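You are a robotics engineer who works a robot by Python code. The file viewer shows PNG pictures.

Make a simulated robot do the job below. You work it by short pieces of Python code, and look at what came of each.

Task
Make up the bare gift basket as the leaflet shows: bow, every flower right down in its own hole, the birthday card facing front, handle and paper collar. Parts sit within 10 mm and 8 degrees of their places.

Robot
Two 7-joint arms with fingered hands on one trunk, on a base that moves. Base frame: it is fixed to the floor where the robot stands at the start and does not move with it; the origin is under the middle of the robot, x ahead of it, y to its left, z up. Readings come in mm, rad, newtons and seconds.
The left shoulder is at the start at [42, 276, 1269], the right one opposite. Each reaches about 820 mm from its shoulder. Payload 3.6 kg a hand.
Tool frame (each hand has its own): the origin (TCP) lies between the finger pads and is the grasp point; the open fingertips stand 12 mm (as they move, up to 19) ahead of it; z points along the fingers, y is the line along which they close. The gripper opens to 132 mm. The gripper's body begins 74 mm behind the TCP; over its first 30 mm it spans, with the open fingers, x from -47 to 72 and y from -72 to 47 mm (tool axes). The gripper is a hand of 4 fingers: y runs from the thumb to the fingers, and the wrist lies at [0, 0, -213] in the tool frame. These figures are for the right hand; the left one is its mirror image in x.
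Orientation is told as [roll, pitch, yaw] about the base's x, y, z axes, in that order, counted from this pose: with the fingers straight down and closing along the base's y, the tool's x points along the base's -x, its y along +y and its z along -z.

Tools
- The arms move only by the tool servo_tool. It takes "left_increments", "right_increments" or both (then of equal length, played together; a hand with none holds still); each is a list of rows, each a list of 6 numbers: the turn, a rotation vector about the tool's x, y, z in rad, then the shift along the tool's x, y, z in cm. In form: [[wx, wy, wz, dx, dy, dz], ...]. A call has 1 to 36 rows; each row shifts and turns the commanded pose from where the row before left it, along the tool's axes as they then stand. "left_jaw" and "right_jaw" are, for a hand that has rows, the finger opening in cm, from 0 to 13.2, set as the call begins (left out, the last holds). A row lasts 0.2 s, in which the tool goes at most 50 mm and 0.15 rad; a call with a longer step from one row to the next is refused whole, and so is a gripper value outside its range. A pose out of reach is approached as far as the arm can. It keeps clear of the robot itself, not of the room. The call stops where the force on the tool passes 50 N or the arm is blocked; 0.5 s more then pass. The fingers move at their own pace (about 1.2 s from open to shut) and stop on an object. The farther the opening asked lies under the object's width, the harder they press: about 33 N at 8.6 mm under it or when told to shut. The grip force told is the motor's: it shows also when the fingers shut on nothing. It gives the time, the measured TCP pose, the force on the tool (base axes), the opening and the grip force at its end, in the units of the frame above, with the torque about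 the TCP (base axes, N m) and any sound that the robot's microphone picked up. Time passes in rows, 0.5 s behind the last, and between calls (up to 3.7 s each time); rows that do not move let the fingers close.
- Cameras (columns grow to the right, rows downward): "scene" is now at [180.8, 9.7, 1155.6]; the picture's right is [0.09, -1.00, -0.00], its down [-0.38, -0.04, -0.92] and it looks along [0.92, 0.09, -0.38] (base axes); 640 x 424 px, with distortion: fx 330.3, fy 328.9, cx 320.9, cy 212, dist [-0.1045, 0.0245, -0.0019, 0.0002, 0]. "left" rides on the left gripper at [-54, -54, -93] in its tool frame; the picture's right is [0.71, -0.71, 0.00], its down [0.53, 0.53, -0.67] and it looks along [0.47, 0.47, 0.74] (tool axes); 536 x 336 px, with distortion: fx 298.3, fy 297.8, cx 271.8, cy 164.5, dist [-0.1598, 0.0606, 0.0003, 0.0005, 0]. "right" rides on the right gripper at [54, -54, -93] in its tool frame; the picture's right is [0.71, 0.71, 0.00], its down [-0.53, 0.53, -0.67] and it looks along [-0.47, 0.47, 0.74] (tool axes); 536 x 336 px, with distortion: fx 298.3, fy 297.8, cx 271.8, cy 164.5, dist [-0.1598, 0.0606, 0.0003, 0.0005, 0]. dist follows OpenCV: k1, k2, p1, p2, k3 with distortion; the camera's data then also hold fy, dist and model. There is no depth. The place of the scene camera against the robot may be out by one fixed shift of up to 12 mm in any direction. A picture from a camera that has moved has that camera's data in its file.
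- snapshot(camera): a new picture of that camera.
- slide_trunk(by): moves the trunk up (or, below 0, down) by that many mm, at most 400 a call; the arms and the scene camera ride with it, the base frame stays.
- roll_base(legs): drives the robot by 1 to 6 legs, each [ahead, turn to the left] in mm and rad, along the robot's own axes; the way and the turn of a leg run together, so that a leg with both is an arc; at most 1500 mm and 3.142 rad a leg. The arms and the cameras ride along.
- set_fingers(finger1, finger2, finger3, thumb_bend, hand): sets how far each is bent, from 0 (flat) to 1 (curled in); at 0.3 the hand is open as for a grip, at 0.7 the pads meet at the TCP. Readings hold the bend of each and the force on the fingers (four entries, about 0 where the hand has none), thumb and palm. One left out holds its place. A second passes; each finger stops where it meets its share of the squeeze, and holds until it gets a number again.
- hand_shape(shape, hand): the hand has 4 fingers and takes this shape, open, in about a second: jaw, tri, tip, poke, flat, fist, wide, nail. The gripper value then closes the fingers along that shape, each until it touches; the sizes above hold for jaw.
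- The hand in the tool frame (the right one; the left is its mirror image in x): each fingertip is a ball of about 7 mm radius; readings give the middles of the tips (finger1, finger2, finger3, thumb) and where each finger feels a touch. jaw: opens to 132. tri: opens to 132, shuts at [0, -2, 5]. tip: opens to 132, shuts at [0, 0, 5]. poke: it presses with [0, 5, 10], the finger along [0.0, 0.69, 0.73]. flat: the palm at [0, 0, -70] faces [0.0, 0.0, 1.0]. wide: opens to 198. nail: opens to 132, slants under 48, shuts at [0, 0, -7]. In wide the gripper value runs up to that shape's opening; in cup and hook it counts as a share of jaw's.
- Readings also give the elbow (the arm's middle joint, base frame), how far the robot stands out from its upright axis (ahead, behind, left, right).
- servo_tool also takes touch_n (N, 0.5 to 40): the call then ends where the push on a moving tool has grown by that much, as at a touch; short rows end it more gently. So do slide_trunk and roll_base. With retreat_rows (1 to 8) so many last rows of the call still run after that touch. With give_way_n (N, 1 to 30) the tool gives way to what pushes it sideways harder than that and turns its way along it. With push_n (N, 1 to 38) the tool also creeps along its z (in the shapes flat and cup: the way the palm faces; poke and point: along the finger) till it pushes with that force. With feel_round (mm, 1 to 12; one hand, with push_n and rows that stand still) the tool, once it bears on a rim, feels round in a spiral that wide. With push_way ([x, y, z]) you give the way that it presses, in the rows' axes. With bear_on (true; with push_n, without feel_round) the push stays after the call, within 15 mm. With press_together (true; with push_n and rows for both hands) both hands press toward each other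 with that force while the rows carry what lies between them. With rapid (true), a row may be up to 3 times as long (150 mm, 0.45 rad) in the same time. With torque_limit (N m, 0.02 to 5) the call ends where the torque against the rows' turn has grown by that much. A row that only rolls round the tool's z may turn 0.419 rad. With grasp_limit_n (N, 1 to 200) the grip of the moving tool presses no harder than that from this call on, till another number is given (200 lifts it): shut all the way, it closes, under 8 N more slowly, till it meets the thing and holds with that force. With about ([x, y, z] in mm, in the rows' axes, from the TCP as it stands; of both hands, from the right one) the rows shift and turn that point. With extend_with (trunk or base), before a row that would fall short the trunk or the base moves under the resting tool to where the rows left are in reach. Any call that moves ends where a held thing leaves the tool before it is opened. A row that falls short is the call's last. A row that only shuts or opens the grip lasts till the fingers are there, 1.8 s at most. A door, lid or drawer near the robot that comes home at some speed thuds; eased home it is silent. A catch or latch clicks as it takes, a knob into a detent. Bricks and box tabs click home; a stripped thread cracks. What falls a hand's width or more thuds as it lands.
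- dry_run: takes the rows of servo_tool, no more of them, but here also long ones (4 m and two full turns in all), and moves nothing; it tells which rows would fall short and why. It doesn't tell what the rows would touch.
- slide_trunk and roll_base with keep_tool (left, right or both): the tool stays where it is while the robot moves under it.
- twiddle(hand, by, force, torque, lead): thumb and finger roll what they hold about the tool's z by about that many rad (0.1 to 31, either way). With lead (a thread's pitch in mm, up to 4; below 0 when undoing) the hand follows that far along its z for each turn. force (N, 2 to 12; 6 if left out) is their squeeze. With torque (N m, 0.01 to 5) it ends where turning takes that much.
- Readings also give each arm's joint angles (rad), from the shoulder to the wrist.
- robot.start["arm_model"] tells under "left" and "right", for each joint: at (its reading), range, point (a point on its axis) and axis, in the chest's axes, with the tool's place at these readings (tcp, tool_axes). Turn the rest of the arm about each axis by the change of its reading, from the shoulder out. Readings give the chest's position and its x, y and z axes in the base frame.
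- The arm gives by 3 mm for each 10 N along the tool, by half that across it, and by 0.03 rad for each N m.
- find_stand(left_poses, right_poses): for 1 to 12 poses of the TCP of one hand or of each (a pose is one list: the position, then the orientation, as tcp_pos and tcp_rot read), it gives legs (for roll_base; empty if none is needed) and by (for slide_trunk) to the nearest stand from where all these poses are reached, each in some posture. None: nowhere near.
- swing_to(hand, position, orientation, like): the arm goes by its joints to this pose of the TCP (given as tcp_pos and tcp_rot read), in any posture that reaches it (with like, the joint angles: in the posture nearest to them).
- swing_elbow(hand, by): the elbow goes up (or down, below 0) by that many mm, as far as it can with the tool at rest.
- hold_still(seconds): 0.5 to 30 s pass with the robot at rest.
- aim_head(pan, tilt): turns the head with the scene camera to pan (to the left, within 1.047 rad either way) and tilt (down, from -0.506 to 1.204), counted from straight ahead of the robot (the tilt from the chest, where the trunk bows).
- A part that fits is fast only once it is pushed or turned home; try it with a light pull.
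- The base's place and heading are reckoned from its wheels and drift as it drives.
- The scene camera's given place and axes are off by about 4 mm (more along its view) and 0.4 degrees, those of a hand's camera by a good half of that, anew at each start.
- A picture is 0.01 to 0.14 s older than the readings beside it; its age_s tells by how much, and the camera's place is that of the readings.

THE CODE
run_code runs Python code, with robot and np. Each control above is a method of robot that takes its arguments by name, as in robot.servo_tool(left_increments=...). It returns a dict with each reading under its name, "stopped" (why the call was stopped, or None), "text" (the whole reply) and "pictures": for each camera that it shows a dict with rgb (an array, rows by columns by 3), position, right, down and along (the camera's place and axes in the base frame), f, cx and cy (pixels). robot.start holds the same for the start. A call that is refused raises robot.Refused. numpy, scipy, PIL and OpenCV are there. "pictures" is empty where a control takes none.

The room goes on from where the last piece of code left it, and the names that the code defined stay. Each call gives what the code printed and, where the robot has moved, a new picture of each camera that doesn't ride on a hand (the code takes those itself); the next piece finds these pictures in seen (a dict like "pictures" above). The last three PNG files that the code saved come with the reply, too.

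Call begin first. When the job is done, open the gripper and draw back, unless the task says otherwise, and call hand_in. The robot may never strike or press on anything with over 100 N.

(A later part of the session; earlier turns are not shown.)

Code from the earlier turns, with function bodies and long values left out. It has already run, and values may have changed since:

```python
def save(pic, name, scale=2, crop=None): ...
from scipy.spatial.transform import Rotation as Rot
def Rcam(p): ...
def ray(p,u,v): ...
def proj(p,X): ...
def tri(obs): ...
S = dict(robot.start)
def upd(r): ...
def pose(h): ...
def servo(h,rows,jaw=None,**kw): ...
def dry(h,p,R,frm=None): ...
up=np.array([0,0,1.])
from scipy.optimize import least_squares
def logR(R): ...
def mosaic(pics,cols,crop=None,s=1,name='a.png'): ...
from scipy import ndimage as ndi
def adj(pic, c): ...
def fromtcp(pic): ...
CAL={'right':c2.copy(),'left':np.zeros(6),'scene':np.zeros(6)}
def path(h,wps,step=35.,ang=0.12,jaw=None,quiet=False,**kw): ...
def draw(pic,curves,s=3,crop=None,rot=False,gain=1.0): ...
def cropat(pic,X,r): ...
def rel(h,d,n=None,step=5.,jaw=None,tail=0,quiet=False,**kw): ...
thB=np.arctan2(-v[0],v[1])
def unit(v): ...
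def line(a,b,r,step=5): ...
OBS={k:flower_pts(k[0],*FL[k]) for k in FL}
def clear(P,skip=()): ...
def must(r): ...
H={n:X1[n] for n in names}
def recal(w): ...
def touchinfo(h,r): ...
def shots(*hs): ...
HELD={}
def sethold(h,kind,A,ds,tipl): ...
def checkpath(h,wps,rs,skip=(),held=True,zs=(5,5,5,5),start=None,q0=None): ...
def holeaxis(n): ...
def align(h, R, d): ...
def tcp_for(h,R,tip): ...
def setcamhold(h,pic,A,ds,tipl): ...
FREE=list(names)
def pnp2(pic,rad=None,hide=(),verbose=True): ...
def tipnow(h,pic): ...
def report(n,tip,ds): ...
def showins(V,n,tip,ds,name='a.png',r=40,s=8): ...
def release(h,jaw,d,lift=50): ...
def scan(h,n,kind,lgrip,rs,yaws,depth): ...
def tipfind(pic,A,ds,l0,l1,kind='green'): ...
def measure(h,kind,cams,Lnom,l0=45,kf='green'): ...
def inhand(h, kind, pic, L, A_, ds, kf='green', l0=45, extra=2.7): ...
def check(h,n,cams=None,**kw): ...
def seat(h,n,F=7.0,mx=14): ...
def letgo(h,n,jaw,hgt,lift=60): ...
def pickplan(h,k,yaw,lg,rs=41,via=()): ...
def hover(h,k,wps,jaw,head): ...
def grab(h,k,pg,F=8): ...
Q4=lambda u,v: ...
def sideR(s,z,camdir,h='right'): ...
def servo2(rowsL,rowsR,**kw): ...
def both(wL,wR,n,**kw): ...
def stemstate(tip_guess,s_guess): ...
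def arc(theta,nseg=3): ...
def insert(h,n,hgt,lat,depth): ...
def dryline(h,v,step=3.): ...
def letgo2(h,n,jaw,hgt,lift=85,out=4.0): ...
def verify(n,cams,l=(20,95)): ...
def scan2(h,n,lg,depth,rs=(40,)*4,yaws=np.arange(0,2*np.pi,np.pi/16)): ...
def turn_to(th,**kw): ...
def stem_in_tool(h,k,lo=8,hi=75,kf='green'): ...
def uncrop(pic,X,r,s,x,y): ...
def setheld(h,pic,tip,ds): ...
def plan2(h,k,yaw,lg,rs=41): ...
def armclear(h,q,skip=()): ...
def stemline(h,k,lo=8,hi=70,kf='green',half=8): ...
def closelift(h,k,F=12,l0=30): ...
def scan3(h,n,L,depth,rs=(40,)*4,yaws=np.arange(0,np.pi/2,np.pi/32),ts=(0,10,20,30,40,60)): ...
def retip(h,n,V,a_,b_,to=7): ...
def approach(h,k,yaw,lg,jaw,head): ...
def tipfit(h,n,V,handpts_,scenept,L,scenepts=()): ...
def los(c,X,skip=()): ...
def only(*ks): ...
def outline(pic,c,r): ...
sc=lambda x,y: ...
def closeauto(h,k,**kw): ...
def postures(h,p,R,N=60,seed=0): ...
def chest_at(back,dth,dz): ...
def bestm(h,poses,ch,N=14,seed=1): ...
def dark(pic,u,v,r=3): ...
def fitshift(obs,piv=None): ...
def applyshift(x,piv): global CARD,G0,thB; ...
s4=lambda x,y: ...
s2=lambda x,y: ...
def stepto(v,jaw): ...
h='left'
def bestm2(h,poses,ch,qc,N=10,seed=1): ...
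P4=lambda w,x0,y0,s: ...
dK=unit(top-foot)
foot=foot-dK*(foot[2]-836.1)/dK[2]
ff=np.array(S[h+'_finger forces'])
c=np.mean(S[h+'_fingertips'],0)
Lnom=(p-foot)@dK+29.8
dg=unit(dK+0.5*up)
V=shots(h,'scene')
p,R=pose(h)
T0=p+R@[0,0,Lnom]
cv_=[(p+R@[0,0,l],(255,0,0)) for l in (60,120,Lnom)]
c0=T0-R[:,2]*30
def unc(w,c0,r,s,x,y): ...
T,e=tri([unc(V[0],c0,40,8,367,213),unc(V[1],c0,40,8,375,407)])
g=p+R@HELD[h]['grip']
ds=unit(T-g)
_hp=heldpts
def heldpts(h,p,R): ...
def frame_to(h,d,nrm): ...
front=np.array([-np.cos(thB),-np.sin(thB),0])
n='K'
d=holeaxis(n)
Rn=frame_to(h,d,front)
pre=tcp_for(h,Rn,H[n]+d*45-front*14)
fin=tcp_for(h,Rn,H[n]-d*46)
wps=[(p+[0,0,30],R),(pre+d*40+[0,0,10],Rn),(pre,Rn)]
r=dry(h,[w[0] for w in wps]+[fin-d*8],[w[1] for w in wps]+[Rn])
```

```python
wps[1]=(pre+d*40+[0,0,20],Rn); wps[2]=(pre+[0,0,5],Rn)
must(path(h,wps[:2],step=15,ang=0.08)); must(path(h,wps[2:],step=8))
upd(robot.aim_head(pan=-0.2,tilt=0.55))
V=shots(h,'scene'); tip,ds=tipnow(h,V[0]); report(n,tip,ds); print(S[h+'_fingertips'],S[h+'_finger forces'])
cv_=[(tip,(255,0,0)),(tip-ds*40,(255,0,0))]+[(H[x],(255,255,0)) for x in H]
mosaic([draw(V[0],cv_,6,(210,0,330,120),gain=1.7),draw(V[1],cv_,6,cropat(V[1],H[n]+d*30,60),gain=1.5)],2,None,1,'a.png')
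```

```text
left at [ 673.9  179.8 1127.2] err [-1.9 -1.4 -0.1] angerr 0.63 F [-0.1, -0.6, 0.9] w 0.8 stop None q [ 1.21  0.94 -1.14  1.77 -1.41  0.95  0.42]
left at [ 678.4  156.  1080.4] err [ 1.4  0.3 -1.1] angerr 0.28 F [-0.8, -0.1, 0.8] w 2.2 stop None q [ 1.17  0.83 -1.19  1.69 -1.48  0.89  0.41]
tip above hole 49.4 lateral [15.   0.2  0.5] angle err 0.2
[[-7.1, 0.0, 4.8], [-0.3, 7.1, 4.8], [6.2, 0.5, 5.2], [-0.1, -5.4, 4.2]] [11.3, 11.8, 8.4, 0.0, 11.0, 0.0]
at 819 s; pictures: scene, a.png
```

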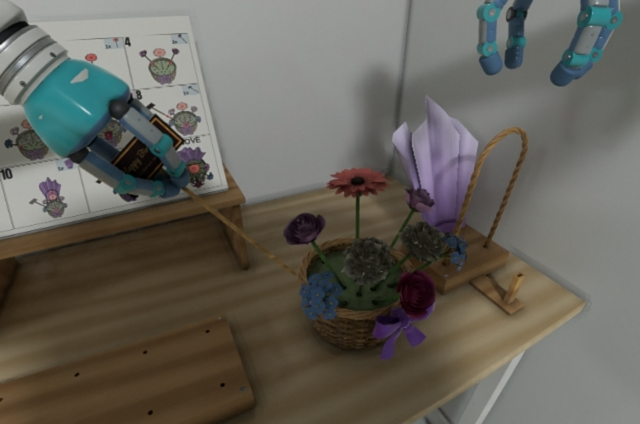

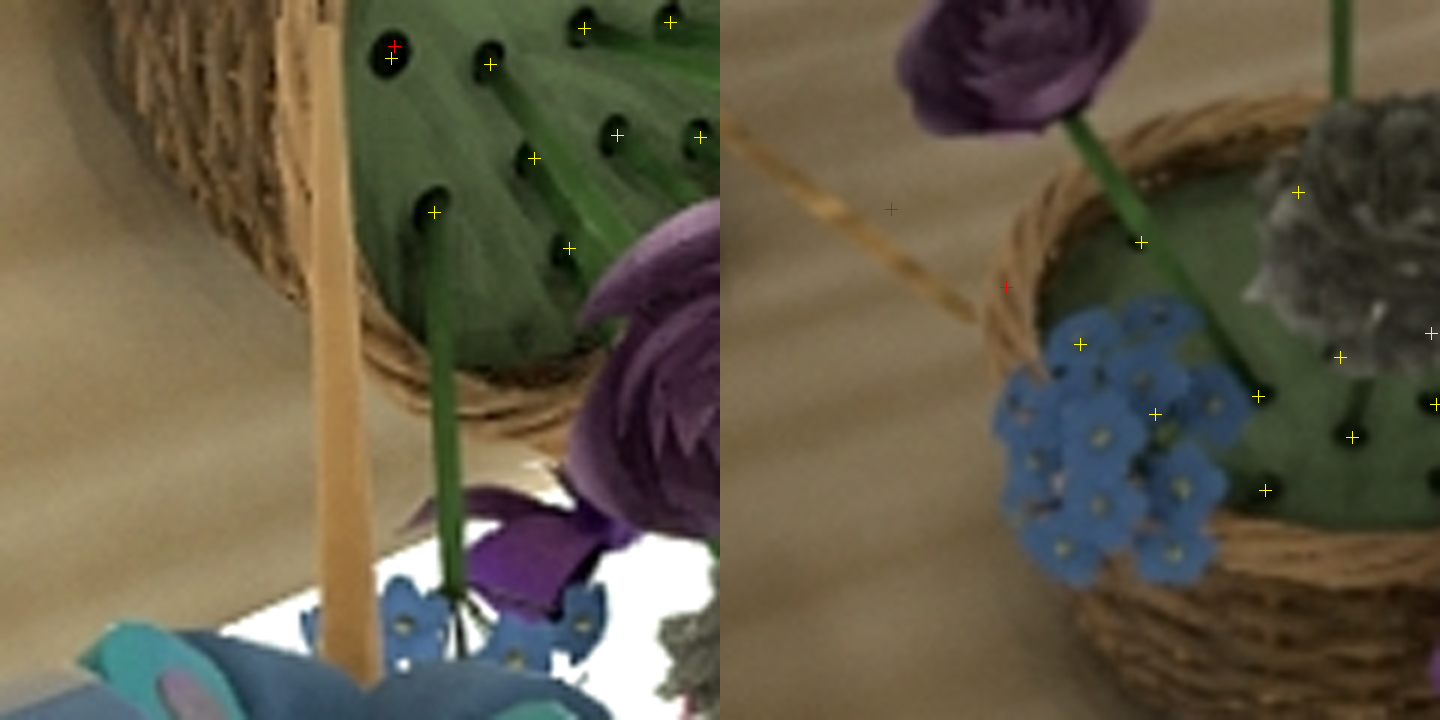

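```python
T,e=tri([(V[0],210+(322+.5)/6-.5,(27+.5)/6-.5),unc(V[1],H[n]+d*30,60,6,968-720,313)]); p,R=pose(h); print(T,e,R.T@(T-p),clear(np.array([[*T,2.3]])))
must(rel(h,[2,3,15],step=4,tail=1))
Va=shots(h,'scene'); upd(robot.hold_still(seconds=2)); Vb=shots(h,'scene'); p,R=pose(h)
Tn=T+[2,3,15]
mosaic([draw(Va[0],[],8,(235,0,295,45),gain=1.5),draw(Vb[0],[],8,(235,0,295,45),gain=1.5),draw(Va[1],[],8,np.array(cropat(Va[1],Tn,30))-[0,0,0,15],gain=1.5),draw(Vb[1],[],8,np.array(cropat(Va[1],Tn,30))-[0,0,0,15],gain=1.5)],2,None,1,'a.png'); print(S[h+'_fingertips'],S[h+'_finger forces'])
```

```text
[687.614  33.035 909.967] [0.3, 0.3] [-11.56   -1.315 210.375] (6.5, 'rim')
left moved [ 2.1  6.5 16.6] at [ 680.6  162.8 1097.2] F [0.0, -0.3, -0.1] ff [11.2, 11.7, 8.4, 0.0, 10.3, 0.0] w 2.2 g 12.2 stop None
[[-7.1, 0.0, 4.8], [0.1, 6.7, 4.7], [6.2, 0.5, 5.2], [-0.6, -6.5, 4.9]] [11.1, 12.1, 8.4, 0.0, 11.6, 0.1]
at 823 s; pictures: scene, a.png
```

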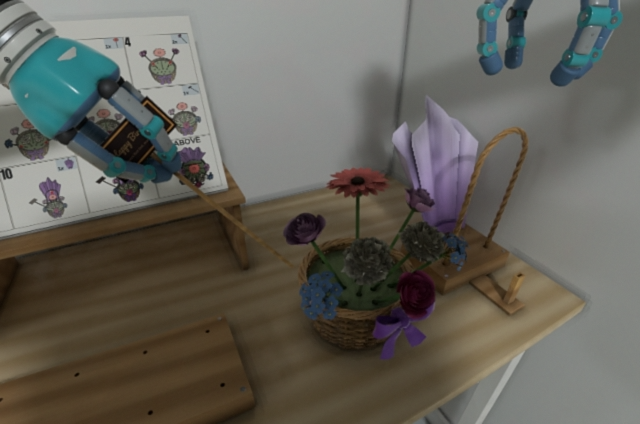

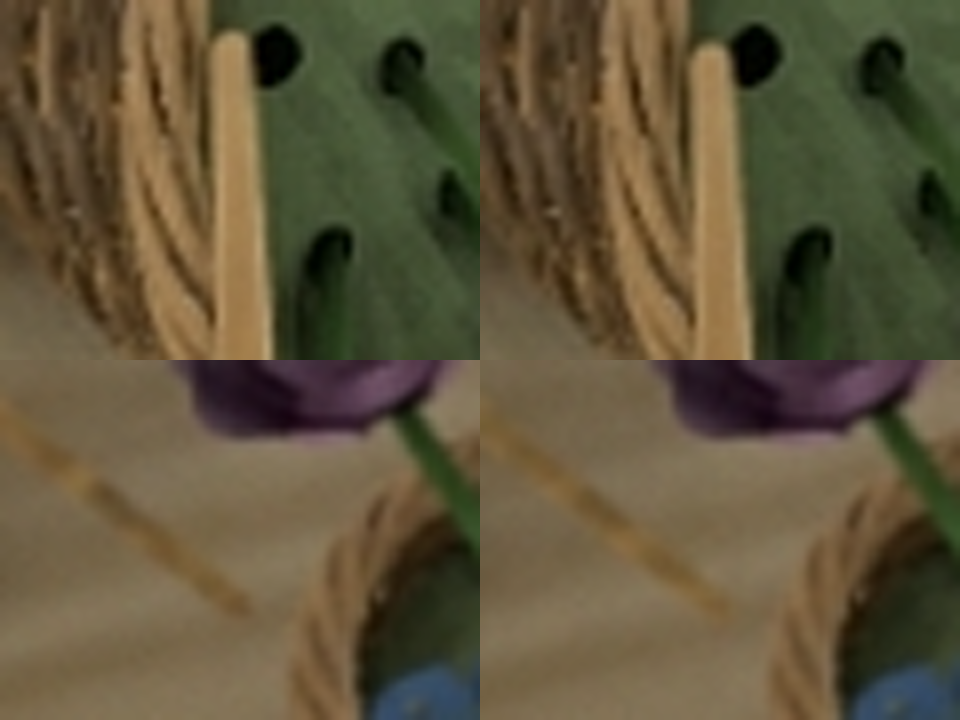

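```python
LK=210.4
def set_from_px(h,pic,u,v,L):
    raw=pic['raw']; w=adj(fromtcp(raw),CAL[h]); p,R=raw['tcp']; o_,D_=ray(w,u,v); t=(L-(R.T@(o_-p))[2])/(R.T@D_)[2]; Tt=R.T@(o_+D_*t-p)
    ax=unit(Tt-HELD[h]['grip']); Rc=Rcam(w); HELD[h].update(tip=Tt,ax=ax,tipc=Rc.T@(p+R@Tt-w['position']),axc=Rc.T@(R@ax)); m=HELD[h]['nrm']; HELD[h]['nrm']=unit(m-ax*(m@ax)); print('  tip px',round(u,1),round(v,1),'in tool',Tt.round(1))
def findstick(h,pic):
    tip,ds=tipnow(h,pic); u0,v0=proj(pic,tip)[0]; im=np.asarray(pic['rgb']).astype(float); f=im[...,0]-0.8*im[...,1]
    U=int(round(u0)); Vv=int(round(v0)); W_=f[:Vv+16,U-12:U+13]; rows=W_[Vv+6:Vv+14].mean(0)
    k_=np.array([-1,-1,-.5,.6,1,1.1,1,.6,-.5,-1,-1]); k_-=k_.mean(); sc_=np.correlate(rows,k_,'same'); sc_[:5]=sc_[-5:]=-1e9; j=int(np.argmax(sc_-3*np.abs(np.arange(25)-12)))
    hi=np.median(W_[Vv+6:Vv+14,j-1:j+2]); lo=np.median(W_[Vv+6:Vv+14,j+5]) if j+5<25 else 0; col=W_[:,j-1:j+2].mean(1); th=(hi+lo)/2
    i=Vv+8
    while i>0 and col[i]>th: i-=1
    if col[i]>th: return None
    vt=i+(th-col[i])/(col[i+1]-col[i]); pr=np.clip(W_[i+3:i+9,j-4:j+5].mean(0)-lo,0,None); u=U-12+j-4+(pr*np.arange(9)).sum()/pr.sum()
    print('  contrast',round(hi),round(lo),'width',(pr.sum()/(hi-lo)).round(1)); return u,vt+2.0
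set_from_px(h,Vb[0],235+(230+.5)/8-.5,(60+.5)/8-.5,LK)
pics=[]
def aimstep(to,lift=0.0):
    w=shots(h)[0]; tip,ds=tipnow(h,w); p,R=pose(h); Rn=frame_to(h,d,front)
    tgt=p+(H[n]+d*to+[0,0,lift]-tip)+(R-Rn)@HELD[h]['tip']; must(path(h,[(tgt,Rn)],step=5,touch_n=2.5))
    w=shots(h)[0]; uv=findstick(h,w); pics.append(draw(w,[(H[n],(255,255,0))],8,(235,0,295,45),gain=1.5))
    if uv is None: return None
    set_from_px(h,w,*uv,LK); tip,ds=tipnow(h,w); pics[-1]=draw(w,[(H[n],(255,255,0)),(tip,(255,0,0)),(H[n]+d*((tip-H[n])@d),(0,255,255))],8,(235,0,295,45),gain=1.5); return report(n,tip,ds)
aimstep(45,5); aimstep(20,1)
mosaic(pics,2,None,1,'a.png')
```

```text
tip px 263.3 7.1 in tool [-10.    0.3 210.4]
left at [ 663.9  153.5 1081.1] err [-0.8 -1.7  0.1] angerr 0.38 F [-0.1, -0.4, -0.5] w 1.2 stop None q [ 1.13  0.86 -1.17  1.75 -1.5   0.83  0.43]
  contrast 34 2 width 5.5
  tip px 264.3 8.6 in tool [ -8.3   0.7 210.4]
tip above hole 48.1 lateral [-2.5 -3.9  3.1] angle err 0.6
left at [ 665.4  137.8 1058.9] err [ 0.  -1.   0.8] angerr 0.44 F [-0.2, 0.3, 0.4] w 1.2 stop None q [ 1.12  0.8  -1.22  1.7  -1.55  0.78  0.44]
  contrast 32 2 width 4.4
  tip px 264.8 9.8 in tool [ -7.2   1.2 210.4]
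tip above hole 20.9 lateral [-0.5 -2.4  1.9] angle err 0.3
at 828 s; pictures: scene, a.png
```

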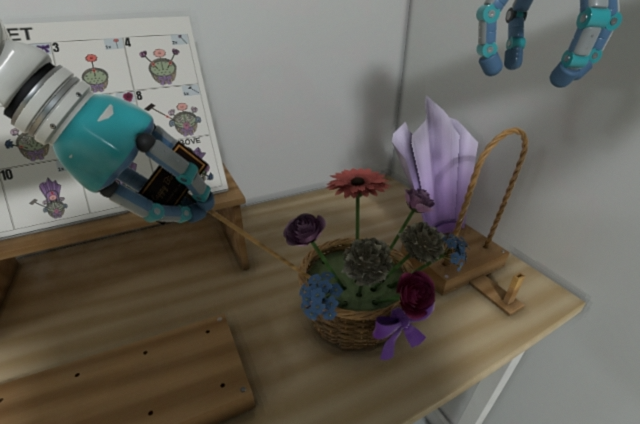

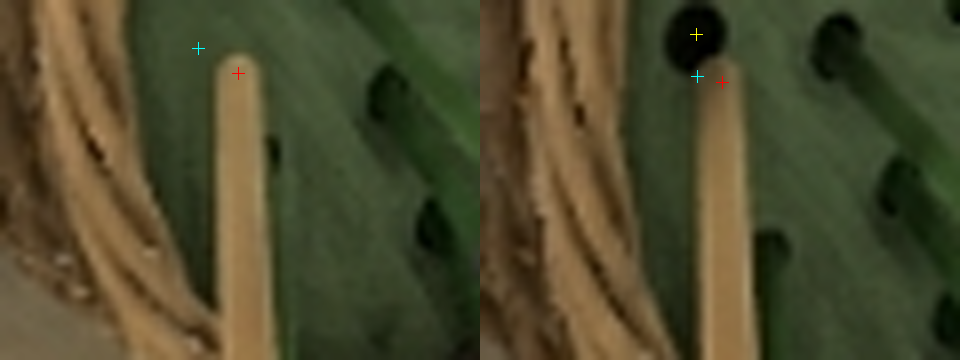

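```python
pics=[]
def meas():
    w=shots(h)[0]; old=HELD[h]['tip'].copy(); uv=findstick(h,w); set_from_px(h,w,*uv,LK); tip,ds=tipnow(h,w)
    pics.append(draw(w,[(H[n],(255,255,0)),(tip,(255,0,0)),(H[n]+d*((tip-H[n])@d),(0,255,255))],8,(235,0,295,45),gain=1.5)); mosaic(pics,len(pics),None,1,'a.png')
    assert np.linalg.norm(HELD[h]['tip']-old)<4; return report(n,tip,ds)
assert dryline(h,-d*75)
hgt,lat=meas(); must(rel(h,-lat-d*(hgt-9),step=4,touch_n=2.5))
hgt,lat=meas()
if np.linalg.norm(lat)<2.5:
    p0,R=pose(h); rows=[[0,0,0,*map(float,R.T@(-lat-d*2)/10)]]+[[0,0,0,*map(float,R.T@(-d*2.5)/10)]]*int((hgt+54)/2.5)
    r=servo(h,rows,touch_n=2.5); print(r['stopped'],'depth',hgt-(pose(h)[0]-p0)@-d,S[h+'_wrist_force'],S[h+'_fingertips']); h0=hgt
    V=shots(h,'scene'); mosaic([draw(V[0],[],2,(100,0,440,336),gain=1.6),draw(V[1],[],3,cropat(V[1],H[n]+d*90,112),gain=1.4)],2,None,1,'b.png')
```

```text
every row is in reach
  contrast 33 2 width 4.4
  tip px 264.8 9.7 in tool [ -7.2   1.1 210.4]
tip above hole 20.9 lateral [-0.4 -2.3  1.9] angle err 0.3
left moved [  1.2  -4.5 -12.8] at [ 666.5  133.5 1046.1] F [-0.4, -0.1, -0.5] ff [11.1, 11.4, 8.8, 0.1, 10.9, 0.0] w 1.0 g 12.1 stop None
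  contrast 29 2 width 4.3
  tip px 264.9 10.5 in tool [ -6.7   1.6 210.4]
tip above hole 7.9 lateral [-0.2  1.  -0.9] angle err 0.4
stopped in row 23 (left hand): the force on the tool changed by as much as was asked; the commanded pose now lies on the row's line, as far along as the tool got depth -43.030135498400924 [0.8, -0.1, 0.1] [[-6.4, -0.3, 4.3], [0.1, 6.7, 4.7], [6.2, 0.5, 5.2], [-0.6, -6.5, 4.9]]
at 836 s; pictures: scene, a.png, b.png
```

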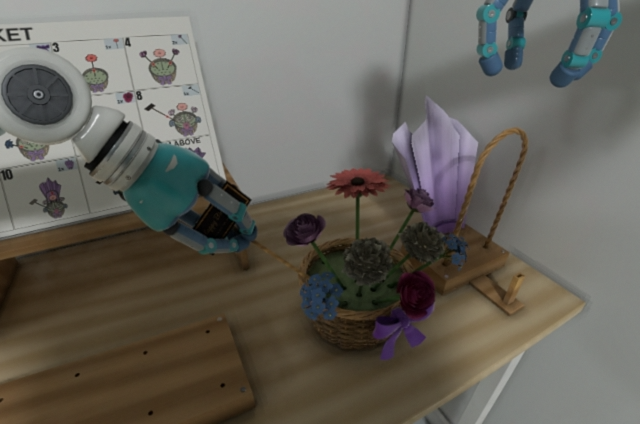

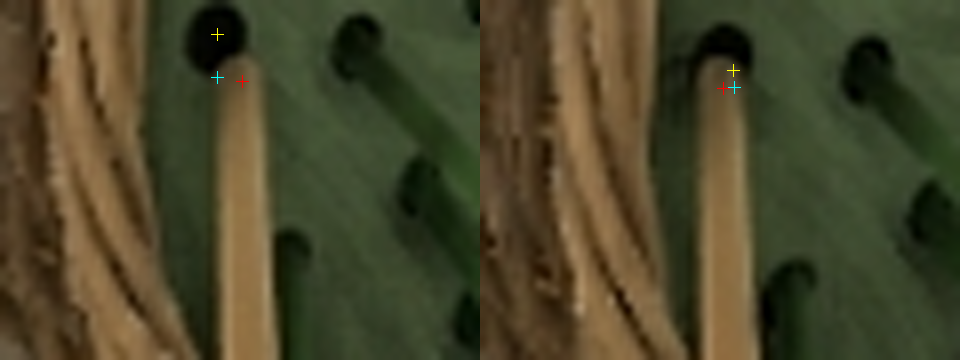

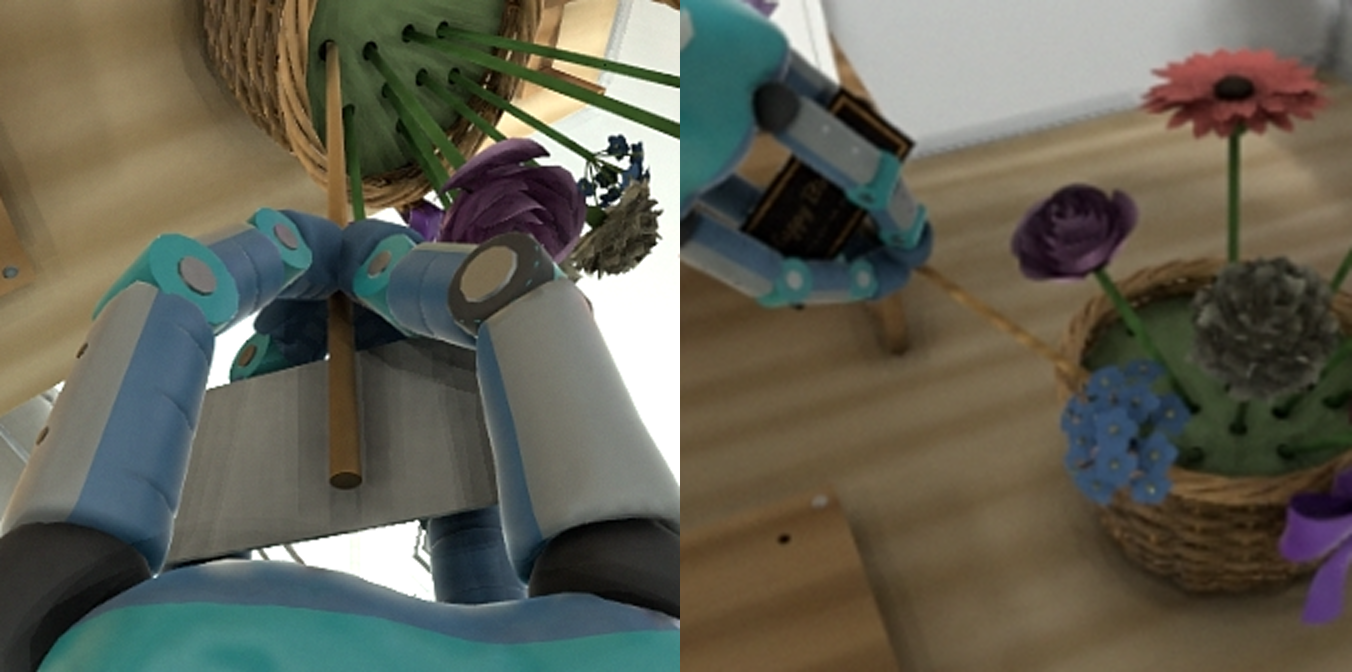

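```python
FREE.remove('K')
def edge_dir(pic,uv1,uv2,ax):
    D1=ray(pic,*uv1)[1]; D2=ray(pic,*uv2)[1]; return unit(np.cross(np.cross(D1,D2),ax))
def spin_of(w_,ax):
    nr=unit(np.cross(ax,w_)); nr*=np.sign(nr@front); f=unit(front-ax*(front@ax)); return np.arctan2(np.cross(f,nr)@ax,f@nr),nr
def refine_edge(pic,uv1,uv2,half=5):
    g=np.asarray(pic['rgb']).astype(float).sum(-1); uv1,uv2=np.array(uv1,float),np.array(uv2,float); t=unit(uv2-uv1); nr=np.array([-t[1],t[0]]); s=np.arange(-half*4,half*4+1)/4; P=[]
    for a_ in np.linspace(0,1,25):
        c=uv1+a_*(uv2-uv1); pr=np.mean([ndi.map_coordinates(g,[c[1]+s*nr[1]+k_*t[1],c[0]+s*nr[0]+k_*t[0]],order=1) for k_ in (-1,0,1)],0); gr=np.abs(ndi.gaussian_filter1d(pr,2,order=1)); P.append(c+s[gr.argmax()]*nr)
    D_=np.array([ray(pic,*uv)[1] for uv in P]); n0=np.cross(D_[0],D_[-1]); n0=unit(np.cross(ray(pic,*uv1)[1],ray(pic,*uv2)[1])); e1=unit(np.cross(n0,D_[12])); e2=np.cross(n0,e1)
    s_=least_squares(lambda x:D_@unit(n0+x[0]*e1+x[1]*e2)*300,np.zeros(2),loss='cauchy',f_scale=0.3); return unit(n0+s_.x[0]*e1+s_.x[1]*e2),np.median(np.abs(s_.fun))
p,R=pose(h); ax=unit(p+R@HELD[h]['grip']-H[n]); print(ax,d)
q2=lambda x,y:(100+(x+.5)/2-.5,(y+.5)/2-.5)
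for a_,b_ in (((212,389),(400,341)),((185,562),(480,511))):
    npl,er=refine_edge(V[0],q2(*a_),q2(*b_)); w_=unit(np.cross(npl,ax)); s_,nr=spin_of(w_,ax); print(np.degrees(s_).round(1),nr,er)
print(np.degrees(spin_of(edge_dir(V[0],q2(168,565),q2(497,508),ax),ax)[0]))
```

```text
[-0.011  0.637  0.771] [-0.03   0.638  0.769]
17.2 [-0.929 -0.291  0.228] 0.06780492405365895
16.9 [-0.931 -0.288  0.225] 0.14561293894354
16.248464805166613
at 836 s; pictures: none, as the robot has not moved
```

```python
def twist(ang,ax):
    p,R=pose(h); g=p+R@HELD[h]['grip']; Q=Rot.from_rotvec(ax*ang).as_matrix(); return must(path(h,[(g+Q@(p-g),Q@R)],step=3,ang=0.06))
twist(-np.radians(17),ax)
r=rel(h,-d*6,step=1.0,touch_n=4); print('depth',h0-(pose(h)[0]-p0)@-d)
V=shots(h,'scene'); p,R=pose(h); ax=unit(p+R@HELD[h]['grip']-H[n])
for a_,b_ in (((212,389),(400,341)),((185,562),(480,511))):
    npl,er=refine_edge(V[0],q2(*a_),q2(*b_),half=9); w_=unit(np.cross(npl,ax)); s_,nr=spin_of(w_,ax); print(np.degrees(s_).round(1),nr,er)
mosaic([draw(V[0],[],2,(100,0,440,336),gain=1.6),draw(V[1],[],3,cropat(V[1],H[n]+d*90,112),gain=1.4)],2,None,1,'b.png'); print(S[h+'_fingertips'])
```

```text
left at [ 669.4   98.4 1009. ] err [ 0.2 -0.5  0.2] angerr 0.43 F [0.4, 2.3, 0.0] w 1.4 stop None q [ 1.09  0.63 -1.26  1.52 -1.58  0.74  0.08]
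left moved [-1.7  0.6 -2.7] at [ 667.7   99.  1006.3] F [0.2, 0.5, 0.7] ff [11.8, 12.0, 9.8, 0.0, 11.2, 0.0] w 1.4 g 12.2 stop stopped in row 4 (left hand): the force on the tool changed by as much as was asked; the commanded pose now lies on the row's line, as far along as the tool got
depth -44.84960638629384
1.0 [-0.995 -0.087  0.045] 0.12813893023694145
0.9 [-0.995 -0.086  0.043] 0.1787765671497339
[[-6.4, -0.4, 4.7], [0.1, 6.7, 4.7], [6.2, 0.5, 5.2], [-0.6, -6.5, 4.9]]
at 840 s; pictures: scene, b.png
```

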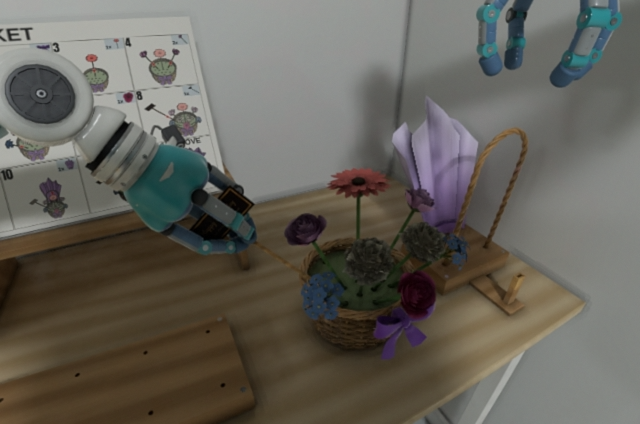

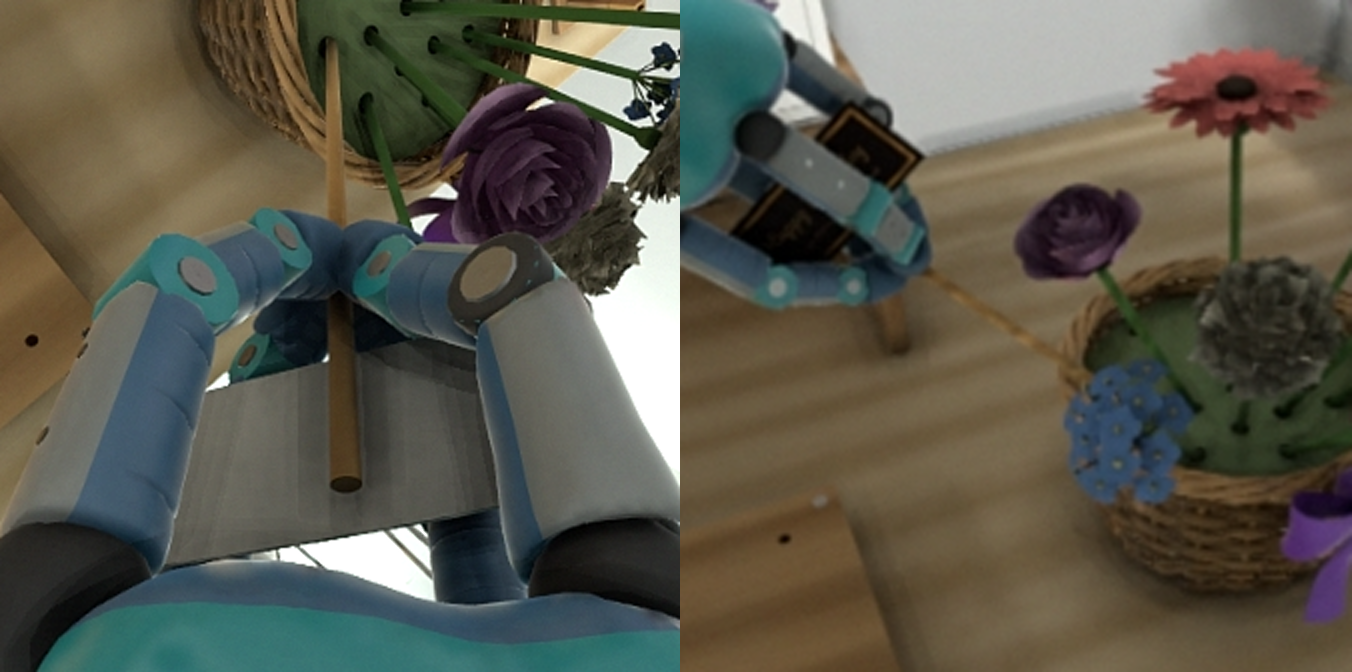

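```python
o=unit(-up+d*d[2]); p,R=pose(h); v=p+R@HELD[h]['grip']-H[n]; print('lateral now',(v-d*(v@d)).round(1))
lat=v-d*(v@d); rel(h,-lat+o*6.0+d*0.3,step=1.5,tail=1)
w=shots(h)[0]; p,R=pose(h); ax=unit(p+R@HELD[h]['grip']-H[n])
npl,er=refine_edge(w,q2(212,389),q2(400,341),half=9); s_,nr=spin_of(unit(np.cross(npl,ax)),ax); print('spin',np.degrees(s_).round(1),er)
if abs(s_)>np.radians(2): twist(-s_,ax)
servo(h,[[0]*6]*8,8.5); gripK=HELD.pop(h); print(S[h+'_finger forces'])
V=shots(h,'scene')
mosaic([draw(V[0],[],2,(100,0,440,336),gain=1.6),draw(V[1],[],3,cropat(V[1],H[n]+d*90,112),gain=1.4)],2,None,1,'b.png')
```

```text
lateral now [ 1.1  1.2 -0.9]
left moved [ 0.   3.6 -1.1] at [ 667.4  102.5 1005. ] F [0.1, 0.3, -0.2] ff [11.2, 11.6, 9.1, 0.1, 11.2, 0.0] w 1.2 g 12.2 stop None
spin 0.7 0.11791058275673168
[0.0, 0.1, 0.1, 0.1, 0.0, 0.0]
at 845 s; pictures: scene, b.png
```

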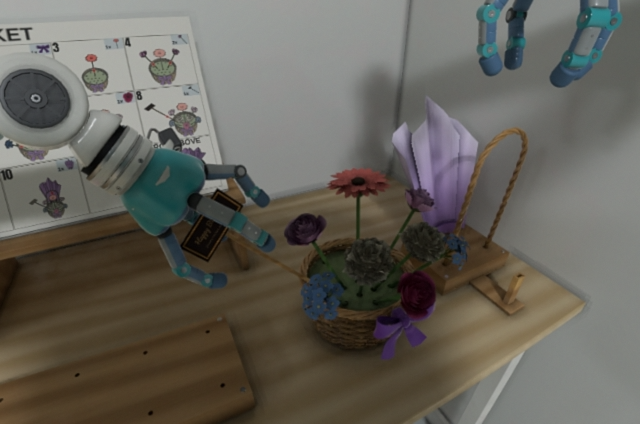

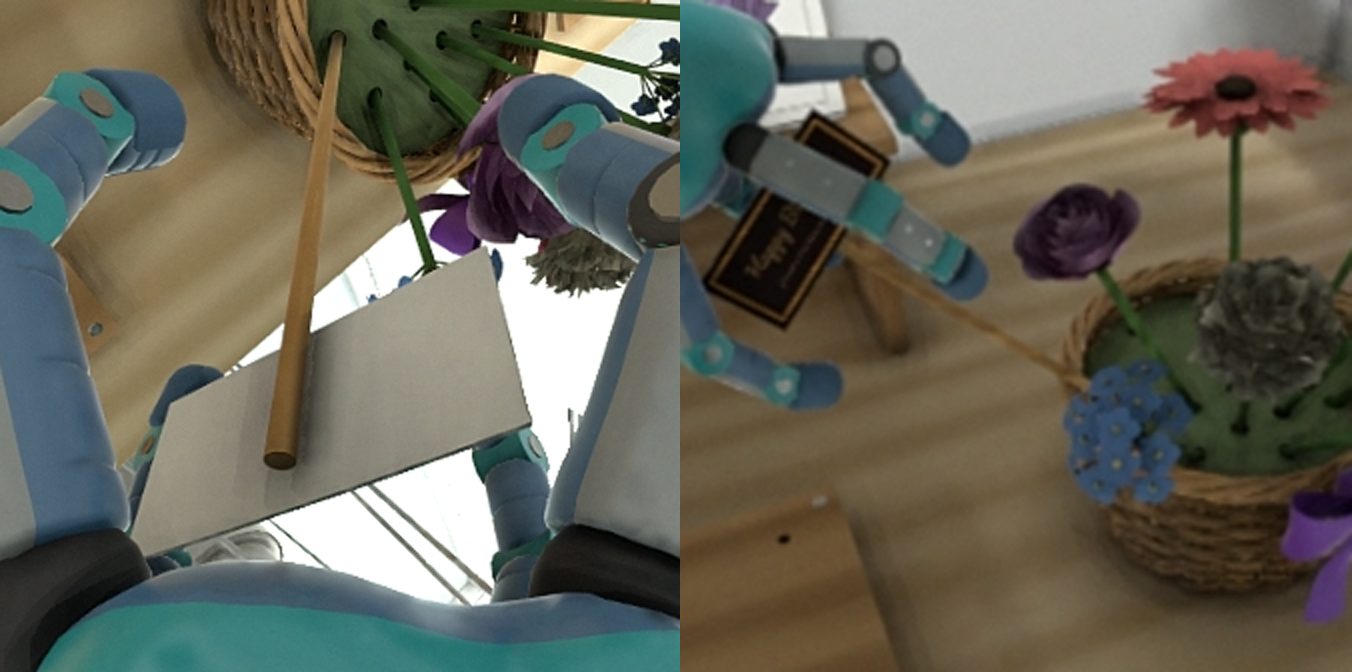

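```python
CW,CH=72.6,36.3
def cardmodel(x):
    # x: tilt of the stick (2), spin, depth
    u=unit(d+o*x[0]+np.cross(d,o)*x[1]); f=unit(front-u*(front@u)); nr=Rot.from_rotvec(u*x[2]).apply(f); w=np.cross(nr,u)
    if w[2]<0: w=-w
    piv=H[n]-d*22; base=piv+u*(22+228.3-x[3])+nr*2.9
    return u,nr,{'BU':base+w*CW/2,'BD':base-w*CW/2,'TU':base+u*CH+w*CW/2,'TD':base+u*CH-w*CW/2}
def cardfit(obs):
    pics=list({id(w):w for w,_,_ in obs}.values())
    def f(x):
        C=cardmodel(x)[2]; r=[]
        for w,k_,uv in obs: j=[id(a_) for a_ in pics].index(id(w)); r+=list((proj(w,C[k_])[0]+x[4+2*j:6+2*j]-uv)/0.5)
        return np.r_[r,x[4:]/1.0]
    s=least_squares(f,np.r_[0.05,0,0,46,np.zeros(2*len(pics))]); u,nr,C=cardmodel(s.x)
    f_=unit(front-d*(front@d)); Ra=np.c_[d,f_,np.cross(d,f_)]; Rb=np.c_[u,nr,np.cross(u,nr)]
    print('droop',np.degrees(s.x[:2]).round(1),'spin',np.degrees(s.x[2]).round(1),'depth',s.x[3].round(1),'total angle',np.degrees(np.linalg.norm(logR(Ra.T@Rb))).round(1),'res',np.abs(s.fun).max().round(1)); return s.x[:4]
cS=cropat(V[1],H[n]+d*90,112); q3=lambda x,y:(cS[0]+(x-680+.5)/3-.5,cS[1]+(y+.5)/3-.5)
obs=[(V[0],'BU',q2(487,247)),(V[0],'BD',q2(171,402)),(V[0],'TU',q2(531,424)),(V[1],'TU',q3(813,112)),(V[1],'BU',q3(891,160)),(V[1],'BD',q3(786,331)),(V[1],'TD',q3(705,279))]
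xk=cardfit(obs)
```

```text
droop [ 3.1 -1.8] spin 16.9 depth 46.6 total angle 17.1 res 4.5
at 845 s; pictures: none, as the robot has not moved
```

```python
upd(robot.hold_still(seconds=4)); V2=shots(h,'scene')
def edgepts(pic,A,B,half=4,n=14,lo=0.08,hi=0.92,minc=25):
    g=np.asarray(pic['rgb']).astype(float).sum(-1); X=A+np.linspace(lo,hi,n)[:,None]*(B-A); uv=proj(pic,X); t=unit(uv[-1]-uv[0]); nr=np.array([-t[1],t[0]]); s=np.arange(-half*4,half*4+1)/4; P=[]
    for c in uv:
        if not(8<c[0]<g.shape[1]-8 and 8<c[1]<g.shape[0]-8): continue
        pr=np.mean([ndi.map_coordinates(g,[c[1]+s*nr[1]+k_*t[1],c[0]+s*nr[0]+k_*t[0]],order=1) for k_ in (-1,0,1)],0); gr=np.abs(ndi.gaussian_filter1d(pr,2,order=1))*4; j=gr.argmax()
        if gr[j]>minc and 2<j<len(s)-3: P.append(c+s[j]*nr)
    return P
EDG=(('BU','BD'),('TU','TD'),('BU','TU'),('BD','TD'))
def cardfit2(pics,x0,halves=(5,3,2)):
    x=np.r_[x0[:4],np.zeros(3*len(pics))]
    for half in halves:
        C=cardmodel(x)[2]; ob=[]
        for j,w in enumerate(pics):
            for a_,b_ in EDG:
                off=x[4+3*j:7+3*j]; P=edgepts(w,C[a_]+off,C[b_]+off,half=half if 'hand' in w else min(half,3))
                if P: ob.append((j,a_,b_,np.array([ray(w,*uv)[1] for uv in P]),w['position']))
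        def f(x):
            C=cardmodel(x)[2]; r=[]
            for j,a_,b_,D_,c in ob:
                off=x[4+3*j:7+3*j]; nn=unit(np.cross(C[a_]+off-c,C[b_]+off-c)); r+=list(D_@nn*300/0.5)
            return np.r_[r,x[4:]/0.6]
        s=least_squares(f,x,loss='cauchy',x_scale=np.r_[.01,.01,.02,1,np.ones(3*len(pics))]); x=s.x
    u,nr,C=cardmodel(x); f_=unit(front-d*(front@d)); Ra=np.c_[d,f_,np.cross(d,f_)]; Rb=np.c_[u,nr,np.cross(u,nr)]
    print('droop',np.degrees(x[:2]).round(1),'spin',np.degrees(x[2]).round(1),'depth',x[3].round(1),'total',np.degrees(np.linalg.norm(logR(Ra.T@Rb))).round(1),'med res',np.median(np.abs(s.fun)).round(2),'offs',x[4:].round(1)); return x[:4]
def showcard(V,x,name='a.png'):
    u,nr,C=cardmodel(x); cv_=[(np.array([C[k_] for k_ in ('BU','BD','TD','TU','BU')]),(0,255,0))]+[(H[n]-d*22+u*l,(255,0,0)) for l in (22,80,140,200)]
    mosaic([draw(V[0],cv_,2,(100,0,440,336),gain=1.6),draw(V[1],cv_,4,cropat(V[1],H[n]+d*130,84),gain=1.4)],2,None,1,name)
xa=cardfit2(V,xk); xk=cardfit2(V2,xk); showcard(V2,xk); print(np.cross(d,o))
```

```text
droop [ 3.4 -1.2] spin 17.8 depth 45.7 total 18.0 med res 0.19 offs [ 3.9 -0.4  1.1 -0.  -2.9  0.1]
droop [ 3.4 -1.2] spin 17.8 depth 45.8 total 18.0 med res 0.16 offs [ 3.8 -0.4  1.1 -0.  -2.9  0.1]
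[-0.999 -0.046  0.   ]
at 850 s; pictures: scene, a.png
```

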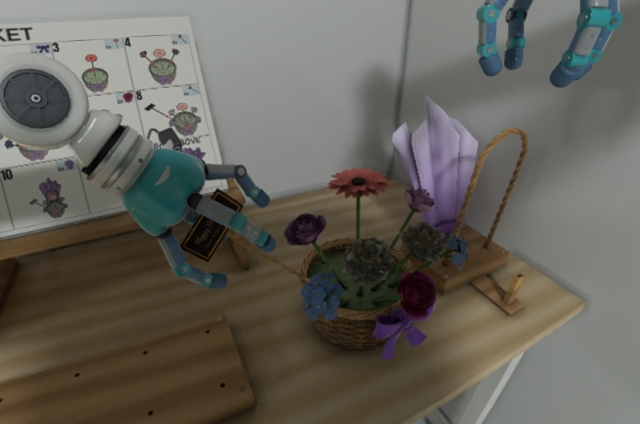

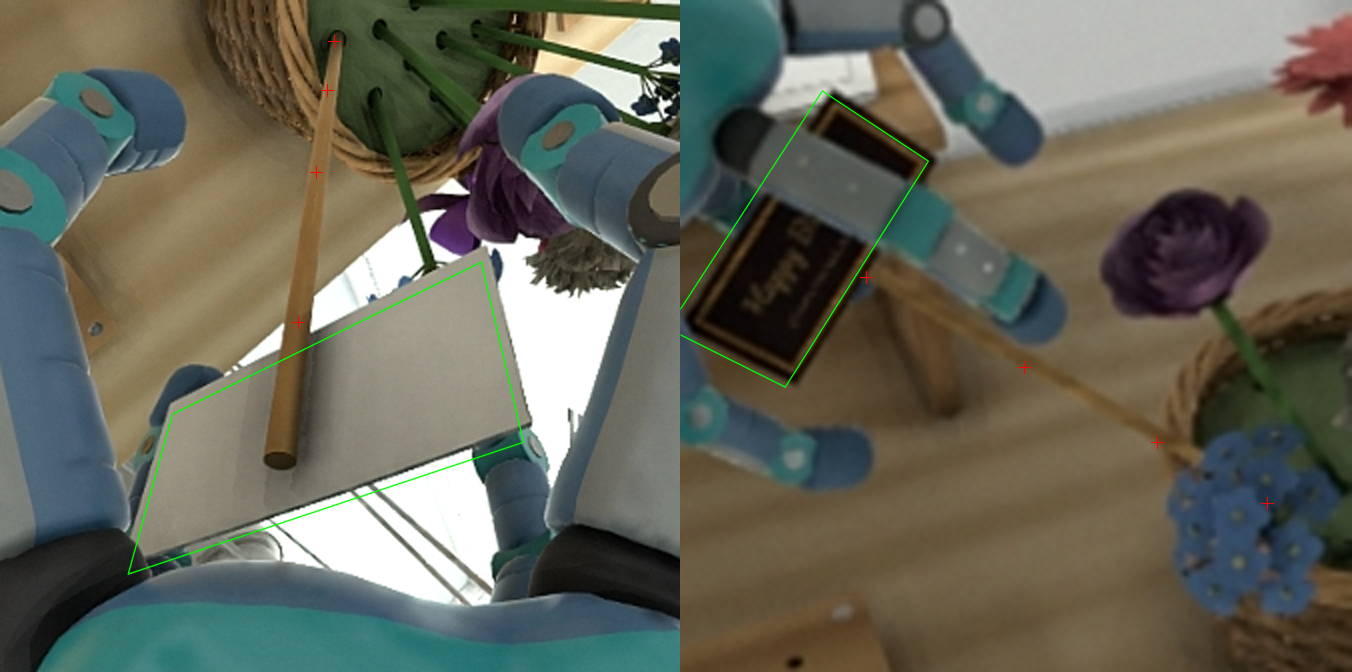

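```python
def cardhand(w,x0):
    # pose of the card as the hand camera alone sees it (offset taken into the position)
    x=np.r_[x0[:4],x0[4:7] if len(x0)>4 else np.zeros(3)]
    for half in (9,5,2.5):
        C=cardmodel(x)[2]; ob=[]
        for a_,b_ in EDG:
            P=edgepts(w,C[a_]+x[4:],C[b_]+x[4:],half=int(np.ceil(half)),n=20)
            if len(P)>1: ob.append((a_,b_,np.array([ray(w,*uv)[1] for uv in P])))
        c=w['position']
        def f(x):
            C=cardmodel(x)[2]; r=[]
            for a_,b_,D_ in ob: r+=list(D_@unit(np.cross(C[a_]+x[4:]-c,C[b_]+x[4:]-c))*300/0.5)
            return np.r_[r,x[4:]/0.8,(x[3]-46)/1.0]
        s=least_squares(f,x,loss='cauchy',x_scale=np.r_[.01,.01,.02,1,1,1,1]); x=s.x
    print('  hand: droop',np.degrees(x[:2]).round(1),'spin',np.degrees(x[2]).round(1),'depth',x[3].round(1),'off',x[4:].round(1),'med res',np.median(np.abs(s.fun)).round(2),'n',[len(o_[2]) for o_ in ob]); return x
def showhand(w,x):
    u,nr,C=cardmodel(x); return draw(w,[(np.array([C[k_]+x[4:] for k_ in ('BU','BD','TD','TU','BU')]),(0,255,0))]+[(H[n]-d*22+u*l+x[4:],(255,0,0)) for l in (22,80,140,200)],2,(100,0,440,336),gain=1.6)
xh=cardhand(V2[0],np.r_[xk,3.8,-0.4,1.1]); im0=showhand(V2[0],xh)
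def grippose(x,spin_extra=0):
    u,nr,C=cardmodel(x); g=H[n]-d*22+u*(22+228.3-x[3]-18.5)+x[4:]
    m=np.array([1,1,0])/np.sqrt(2); z=np.array([0,0,1.]); Rg=np.c_[-u,nr,np.cross(-u,nr)]@np.c_[z,m,np.cross(z,m)].T
    return g-Rg@[0,0,5.0],Rg,u
pg,Rg,u=grippose(xh); p,R=pose(h); print(pg-p,np.degrees(logR(R.T@Rg)),gripK['nrm'])
checkpath(h,[(pg,Rg)],(50,)*4)
must(rel(h,pg-p,step=3,touch_n=2)); must(path(h,[(pg,Rg)],step=3,ang=0.1))
w=shots(h)[0]; xh=cardhand(w,xh); pg,Rg,u=grippose(xh); p,R=pose(h); print('still off',(R.T@(pg-p)).round(1),np.degrees(logR(R.T@Rg)).round(1))
mosaic([im0,showhand(w,xh)],2,None,1,'a.png')
```

```text
hand: droop [ 3.6 -1.4] spin 18.0 depth 46.1 off [ 3.6 -0.7  2.2] med res 0.09 n [19, 19, 20, 18]
[ 7.298  6.064 -2.323] [  1.737   1.084 -35.102] [0.71  0.704 0.014]
   [ 675.  109. 1003.] (31.5, 'pPL') ikerr 0.0 jm 0.99 q [ 1.05  0.65 -1.24  1.51 -1.55  0.71  0.62] wrist [ 673.  255. 1158.]
left moved [ 7.9  5.9 -1.6] at [ 675.3  108.4 1003.4] F [-0.8, 0.2, 0.7] ff [0.1, 0.0, 0.1, 0.1, 0.0, 0.1] w 84.3 g 0.1 stop None
left at [674.9 107.5 999.9] err [ 0.2 -1.1 -2.8] angerr 0.49 F [-0.4, -0.2, -0.2] w 84.3 stop None q [ 1.05  0.65 -1.25  1.52 -1.56  0.7   0.63]
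  hand: droop [ 3.3 -1. ] spin 17.8 depth 46.5 off [ 3.8 -0.3 -0.1] med res 0.44 n [15, 20, 17, 16]
still off [-1.3 -0.  -0.4] [ 0.  -0.3 -0.3]
at 853 s; pictures: scene, a.png
```

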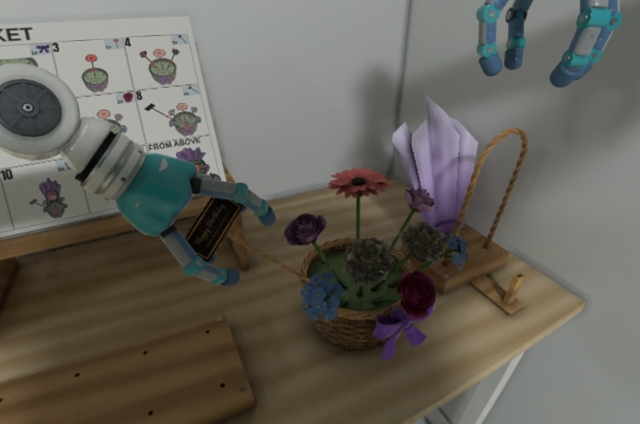

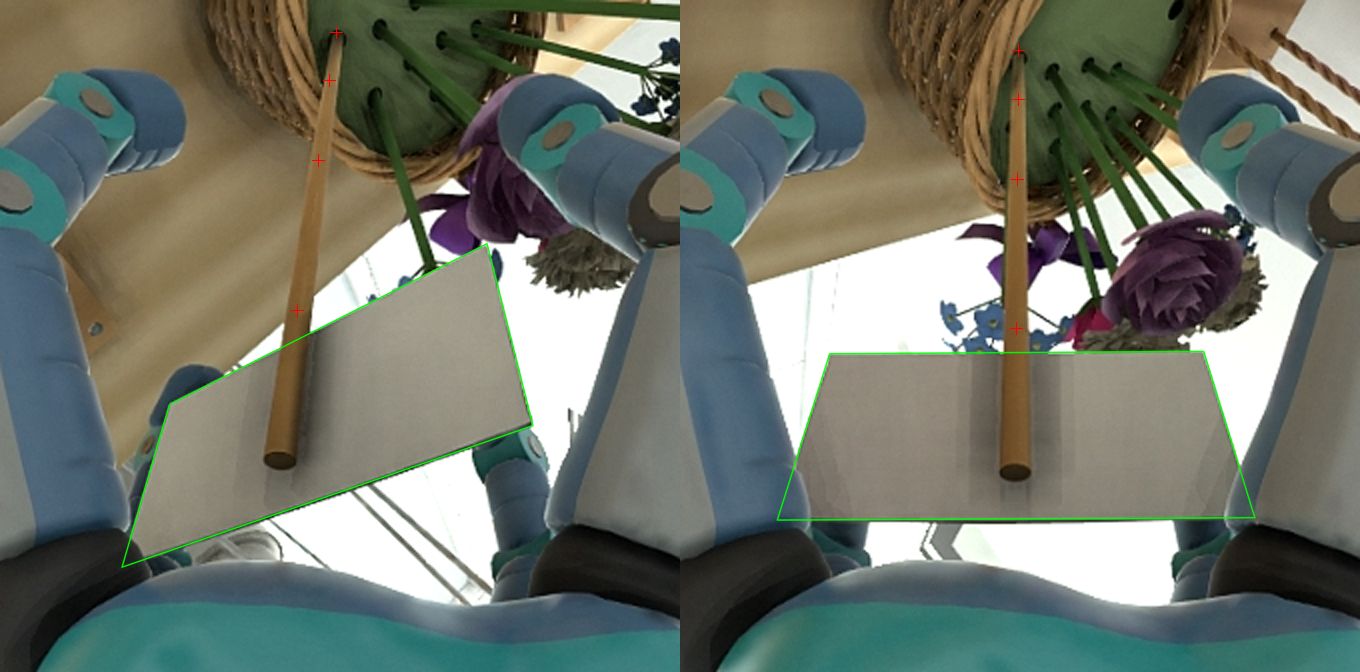

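```python
p,R=pose(h); rel(h,R@np.array([-1.0,1.3,0]),step=1.5,tail=1,jaw=3.0); servo(h,[[0]*6]*3,3.0)
r=servo(h,[[0]*6]*9,0.0,grasp_limit_n=10); ff=np.array(S[h+'_finger forces']); print(S[h+'_fingertips'],ff,touchinfo(h,r),S[h+'_wrist_force'])
HELD[h]=dict(gripK,grip=np.mean(S[h+'_fingertips'],0)*[2,2,1])
def gripspin(w,e1=((240,353),(440,353)),e2=((200,520),(480,520))):
    p,R=w['raw']['tcp']; ax=unit(p+R@HELD[h]['grip']-(H[n]-d*22)); out=[]
    for a_,b_ in (e1,e2):
        npl,er=refine_edge(w,q2(*a_),q2(*b_),half=9); out.append((spin_of(unit(np.cross(npl,ax)),ax)[0],er))
    print('  spin in grip',[(round(np.degrees(s_),1),round(er,2)) for s_,er in out]); return min(out,key=lambda t:t[1])[0],ax
w=shots(h)[0]; s_,ax=gripspin(w); save(draw(w,[],1,(100,0,440,336),gain=1.6),'a.png')
```

```text
left moved [ 1.6  0.4 -1. ] at [ 674.9  107.2 1000.4] F [-0.6, -1.1, 0.2] ff [0.0, 0.0, 0.0, 0.0, 0.0, 0.1] w 29.0 g 0.1 stop None
[[-5.7, 0.1, 5.2], [0.0, 9.1, 4.8], [6.5, -0.4, 5.1], [0.1, -5.3, 5.2]] [4.8 8.3 7.1 0.1 7.6 0. ] ['left_touch: [[-1.6, 0.5, 4.8], [0.5, 5.9, 5.1], [4.4, 1.7, 5.0], [0.3, -0.9, 5.6]]'] [0.3, 0.0, 0.0]
  spin in grip [(np.float64(17.8), np.float64(0.46)), (np.float64(17.1), np.float64(0.11))]
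at 859 s; pictures: scene, a.png
```

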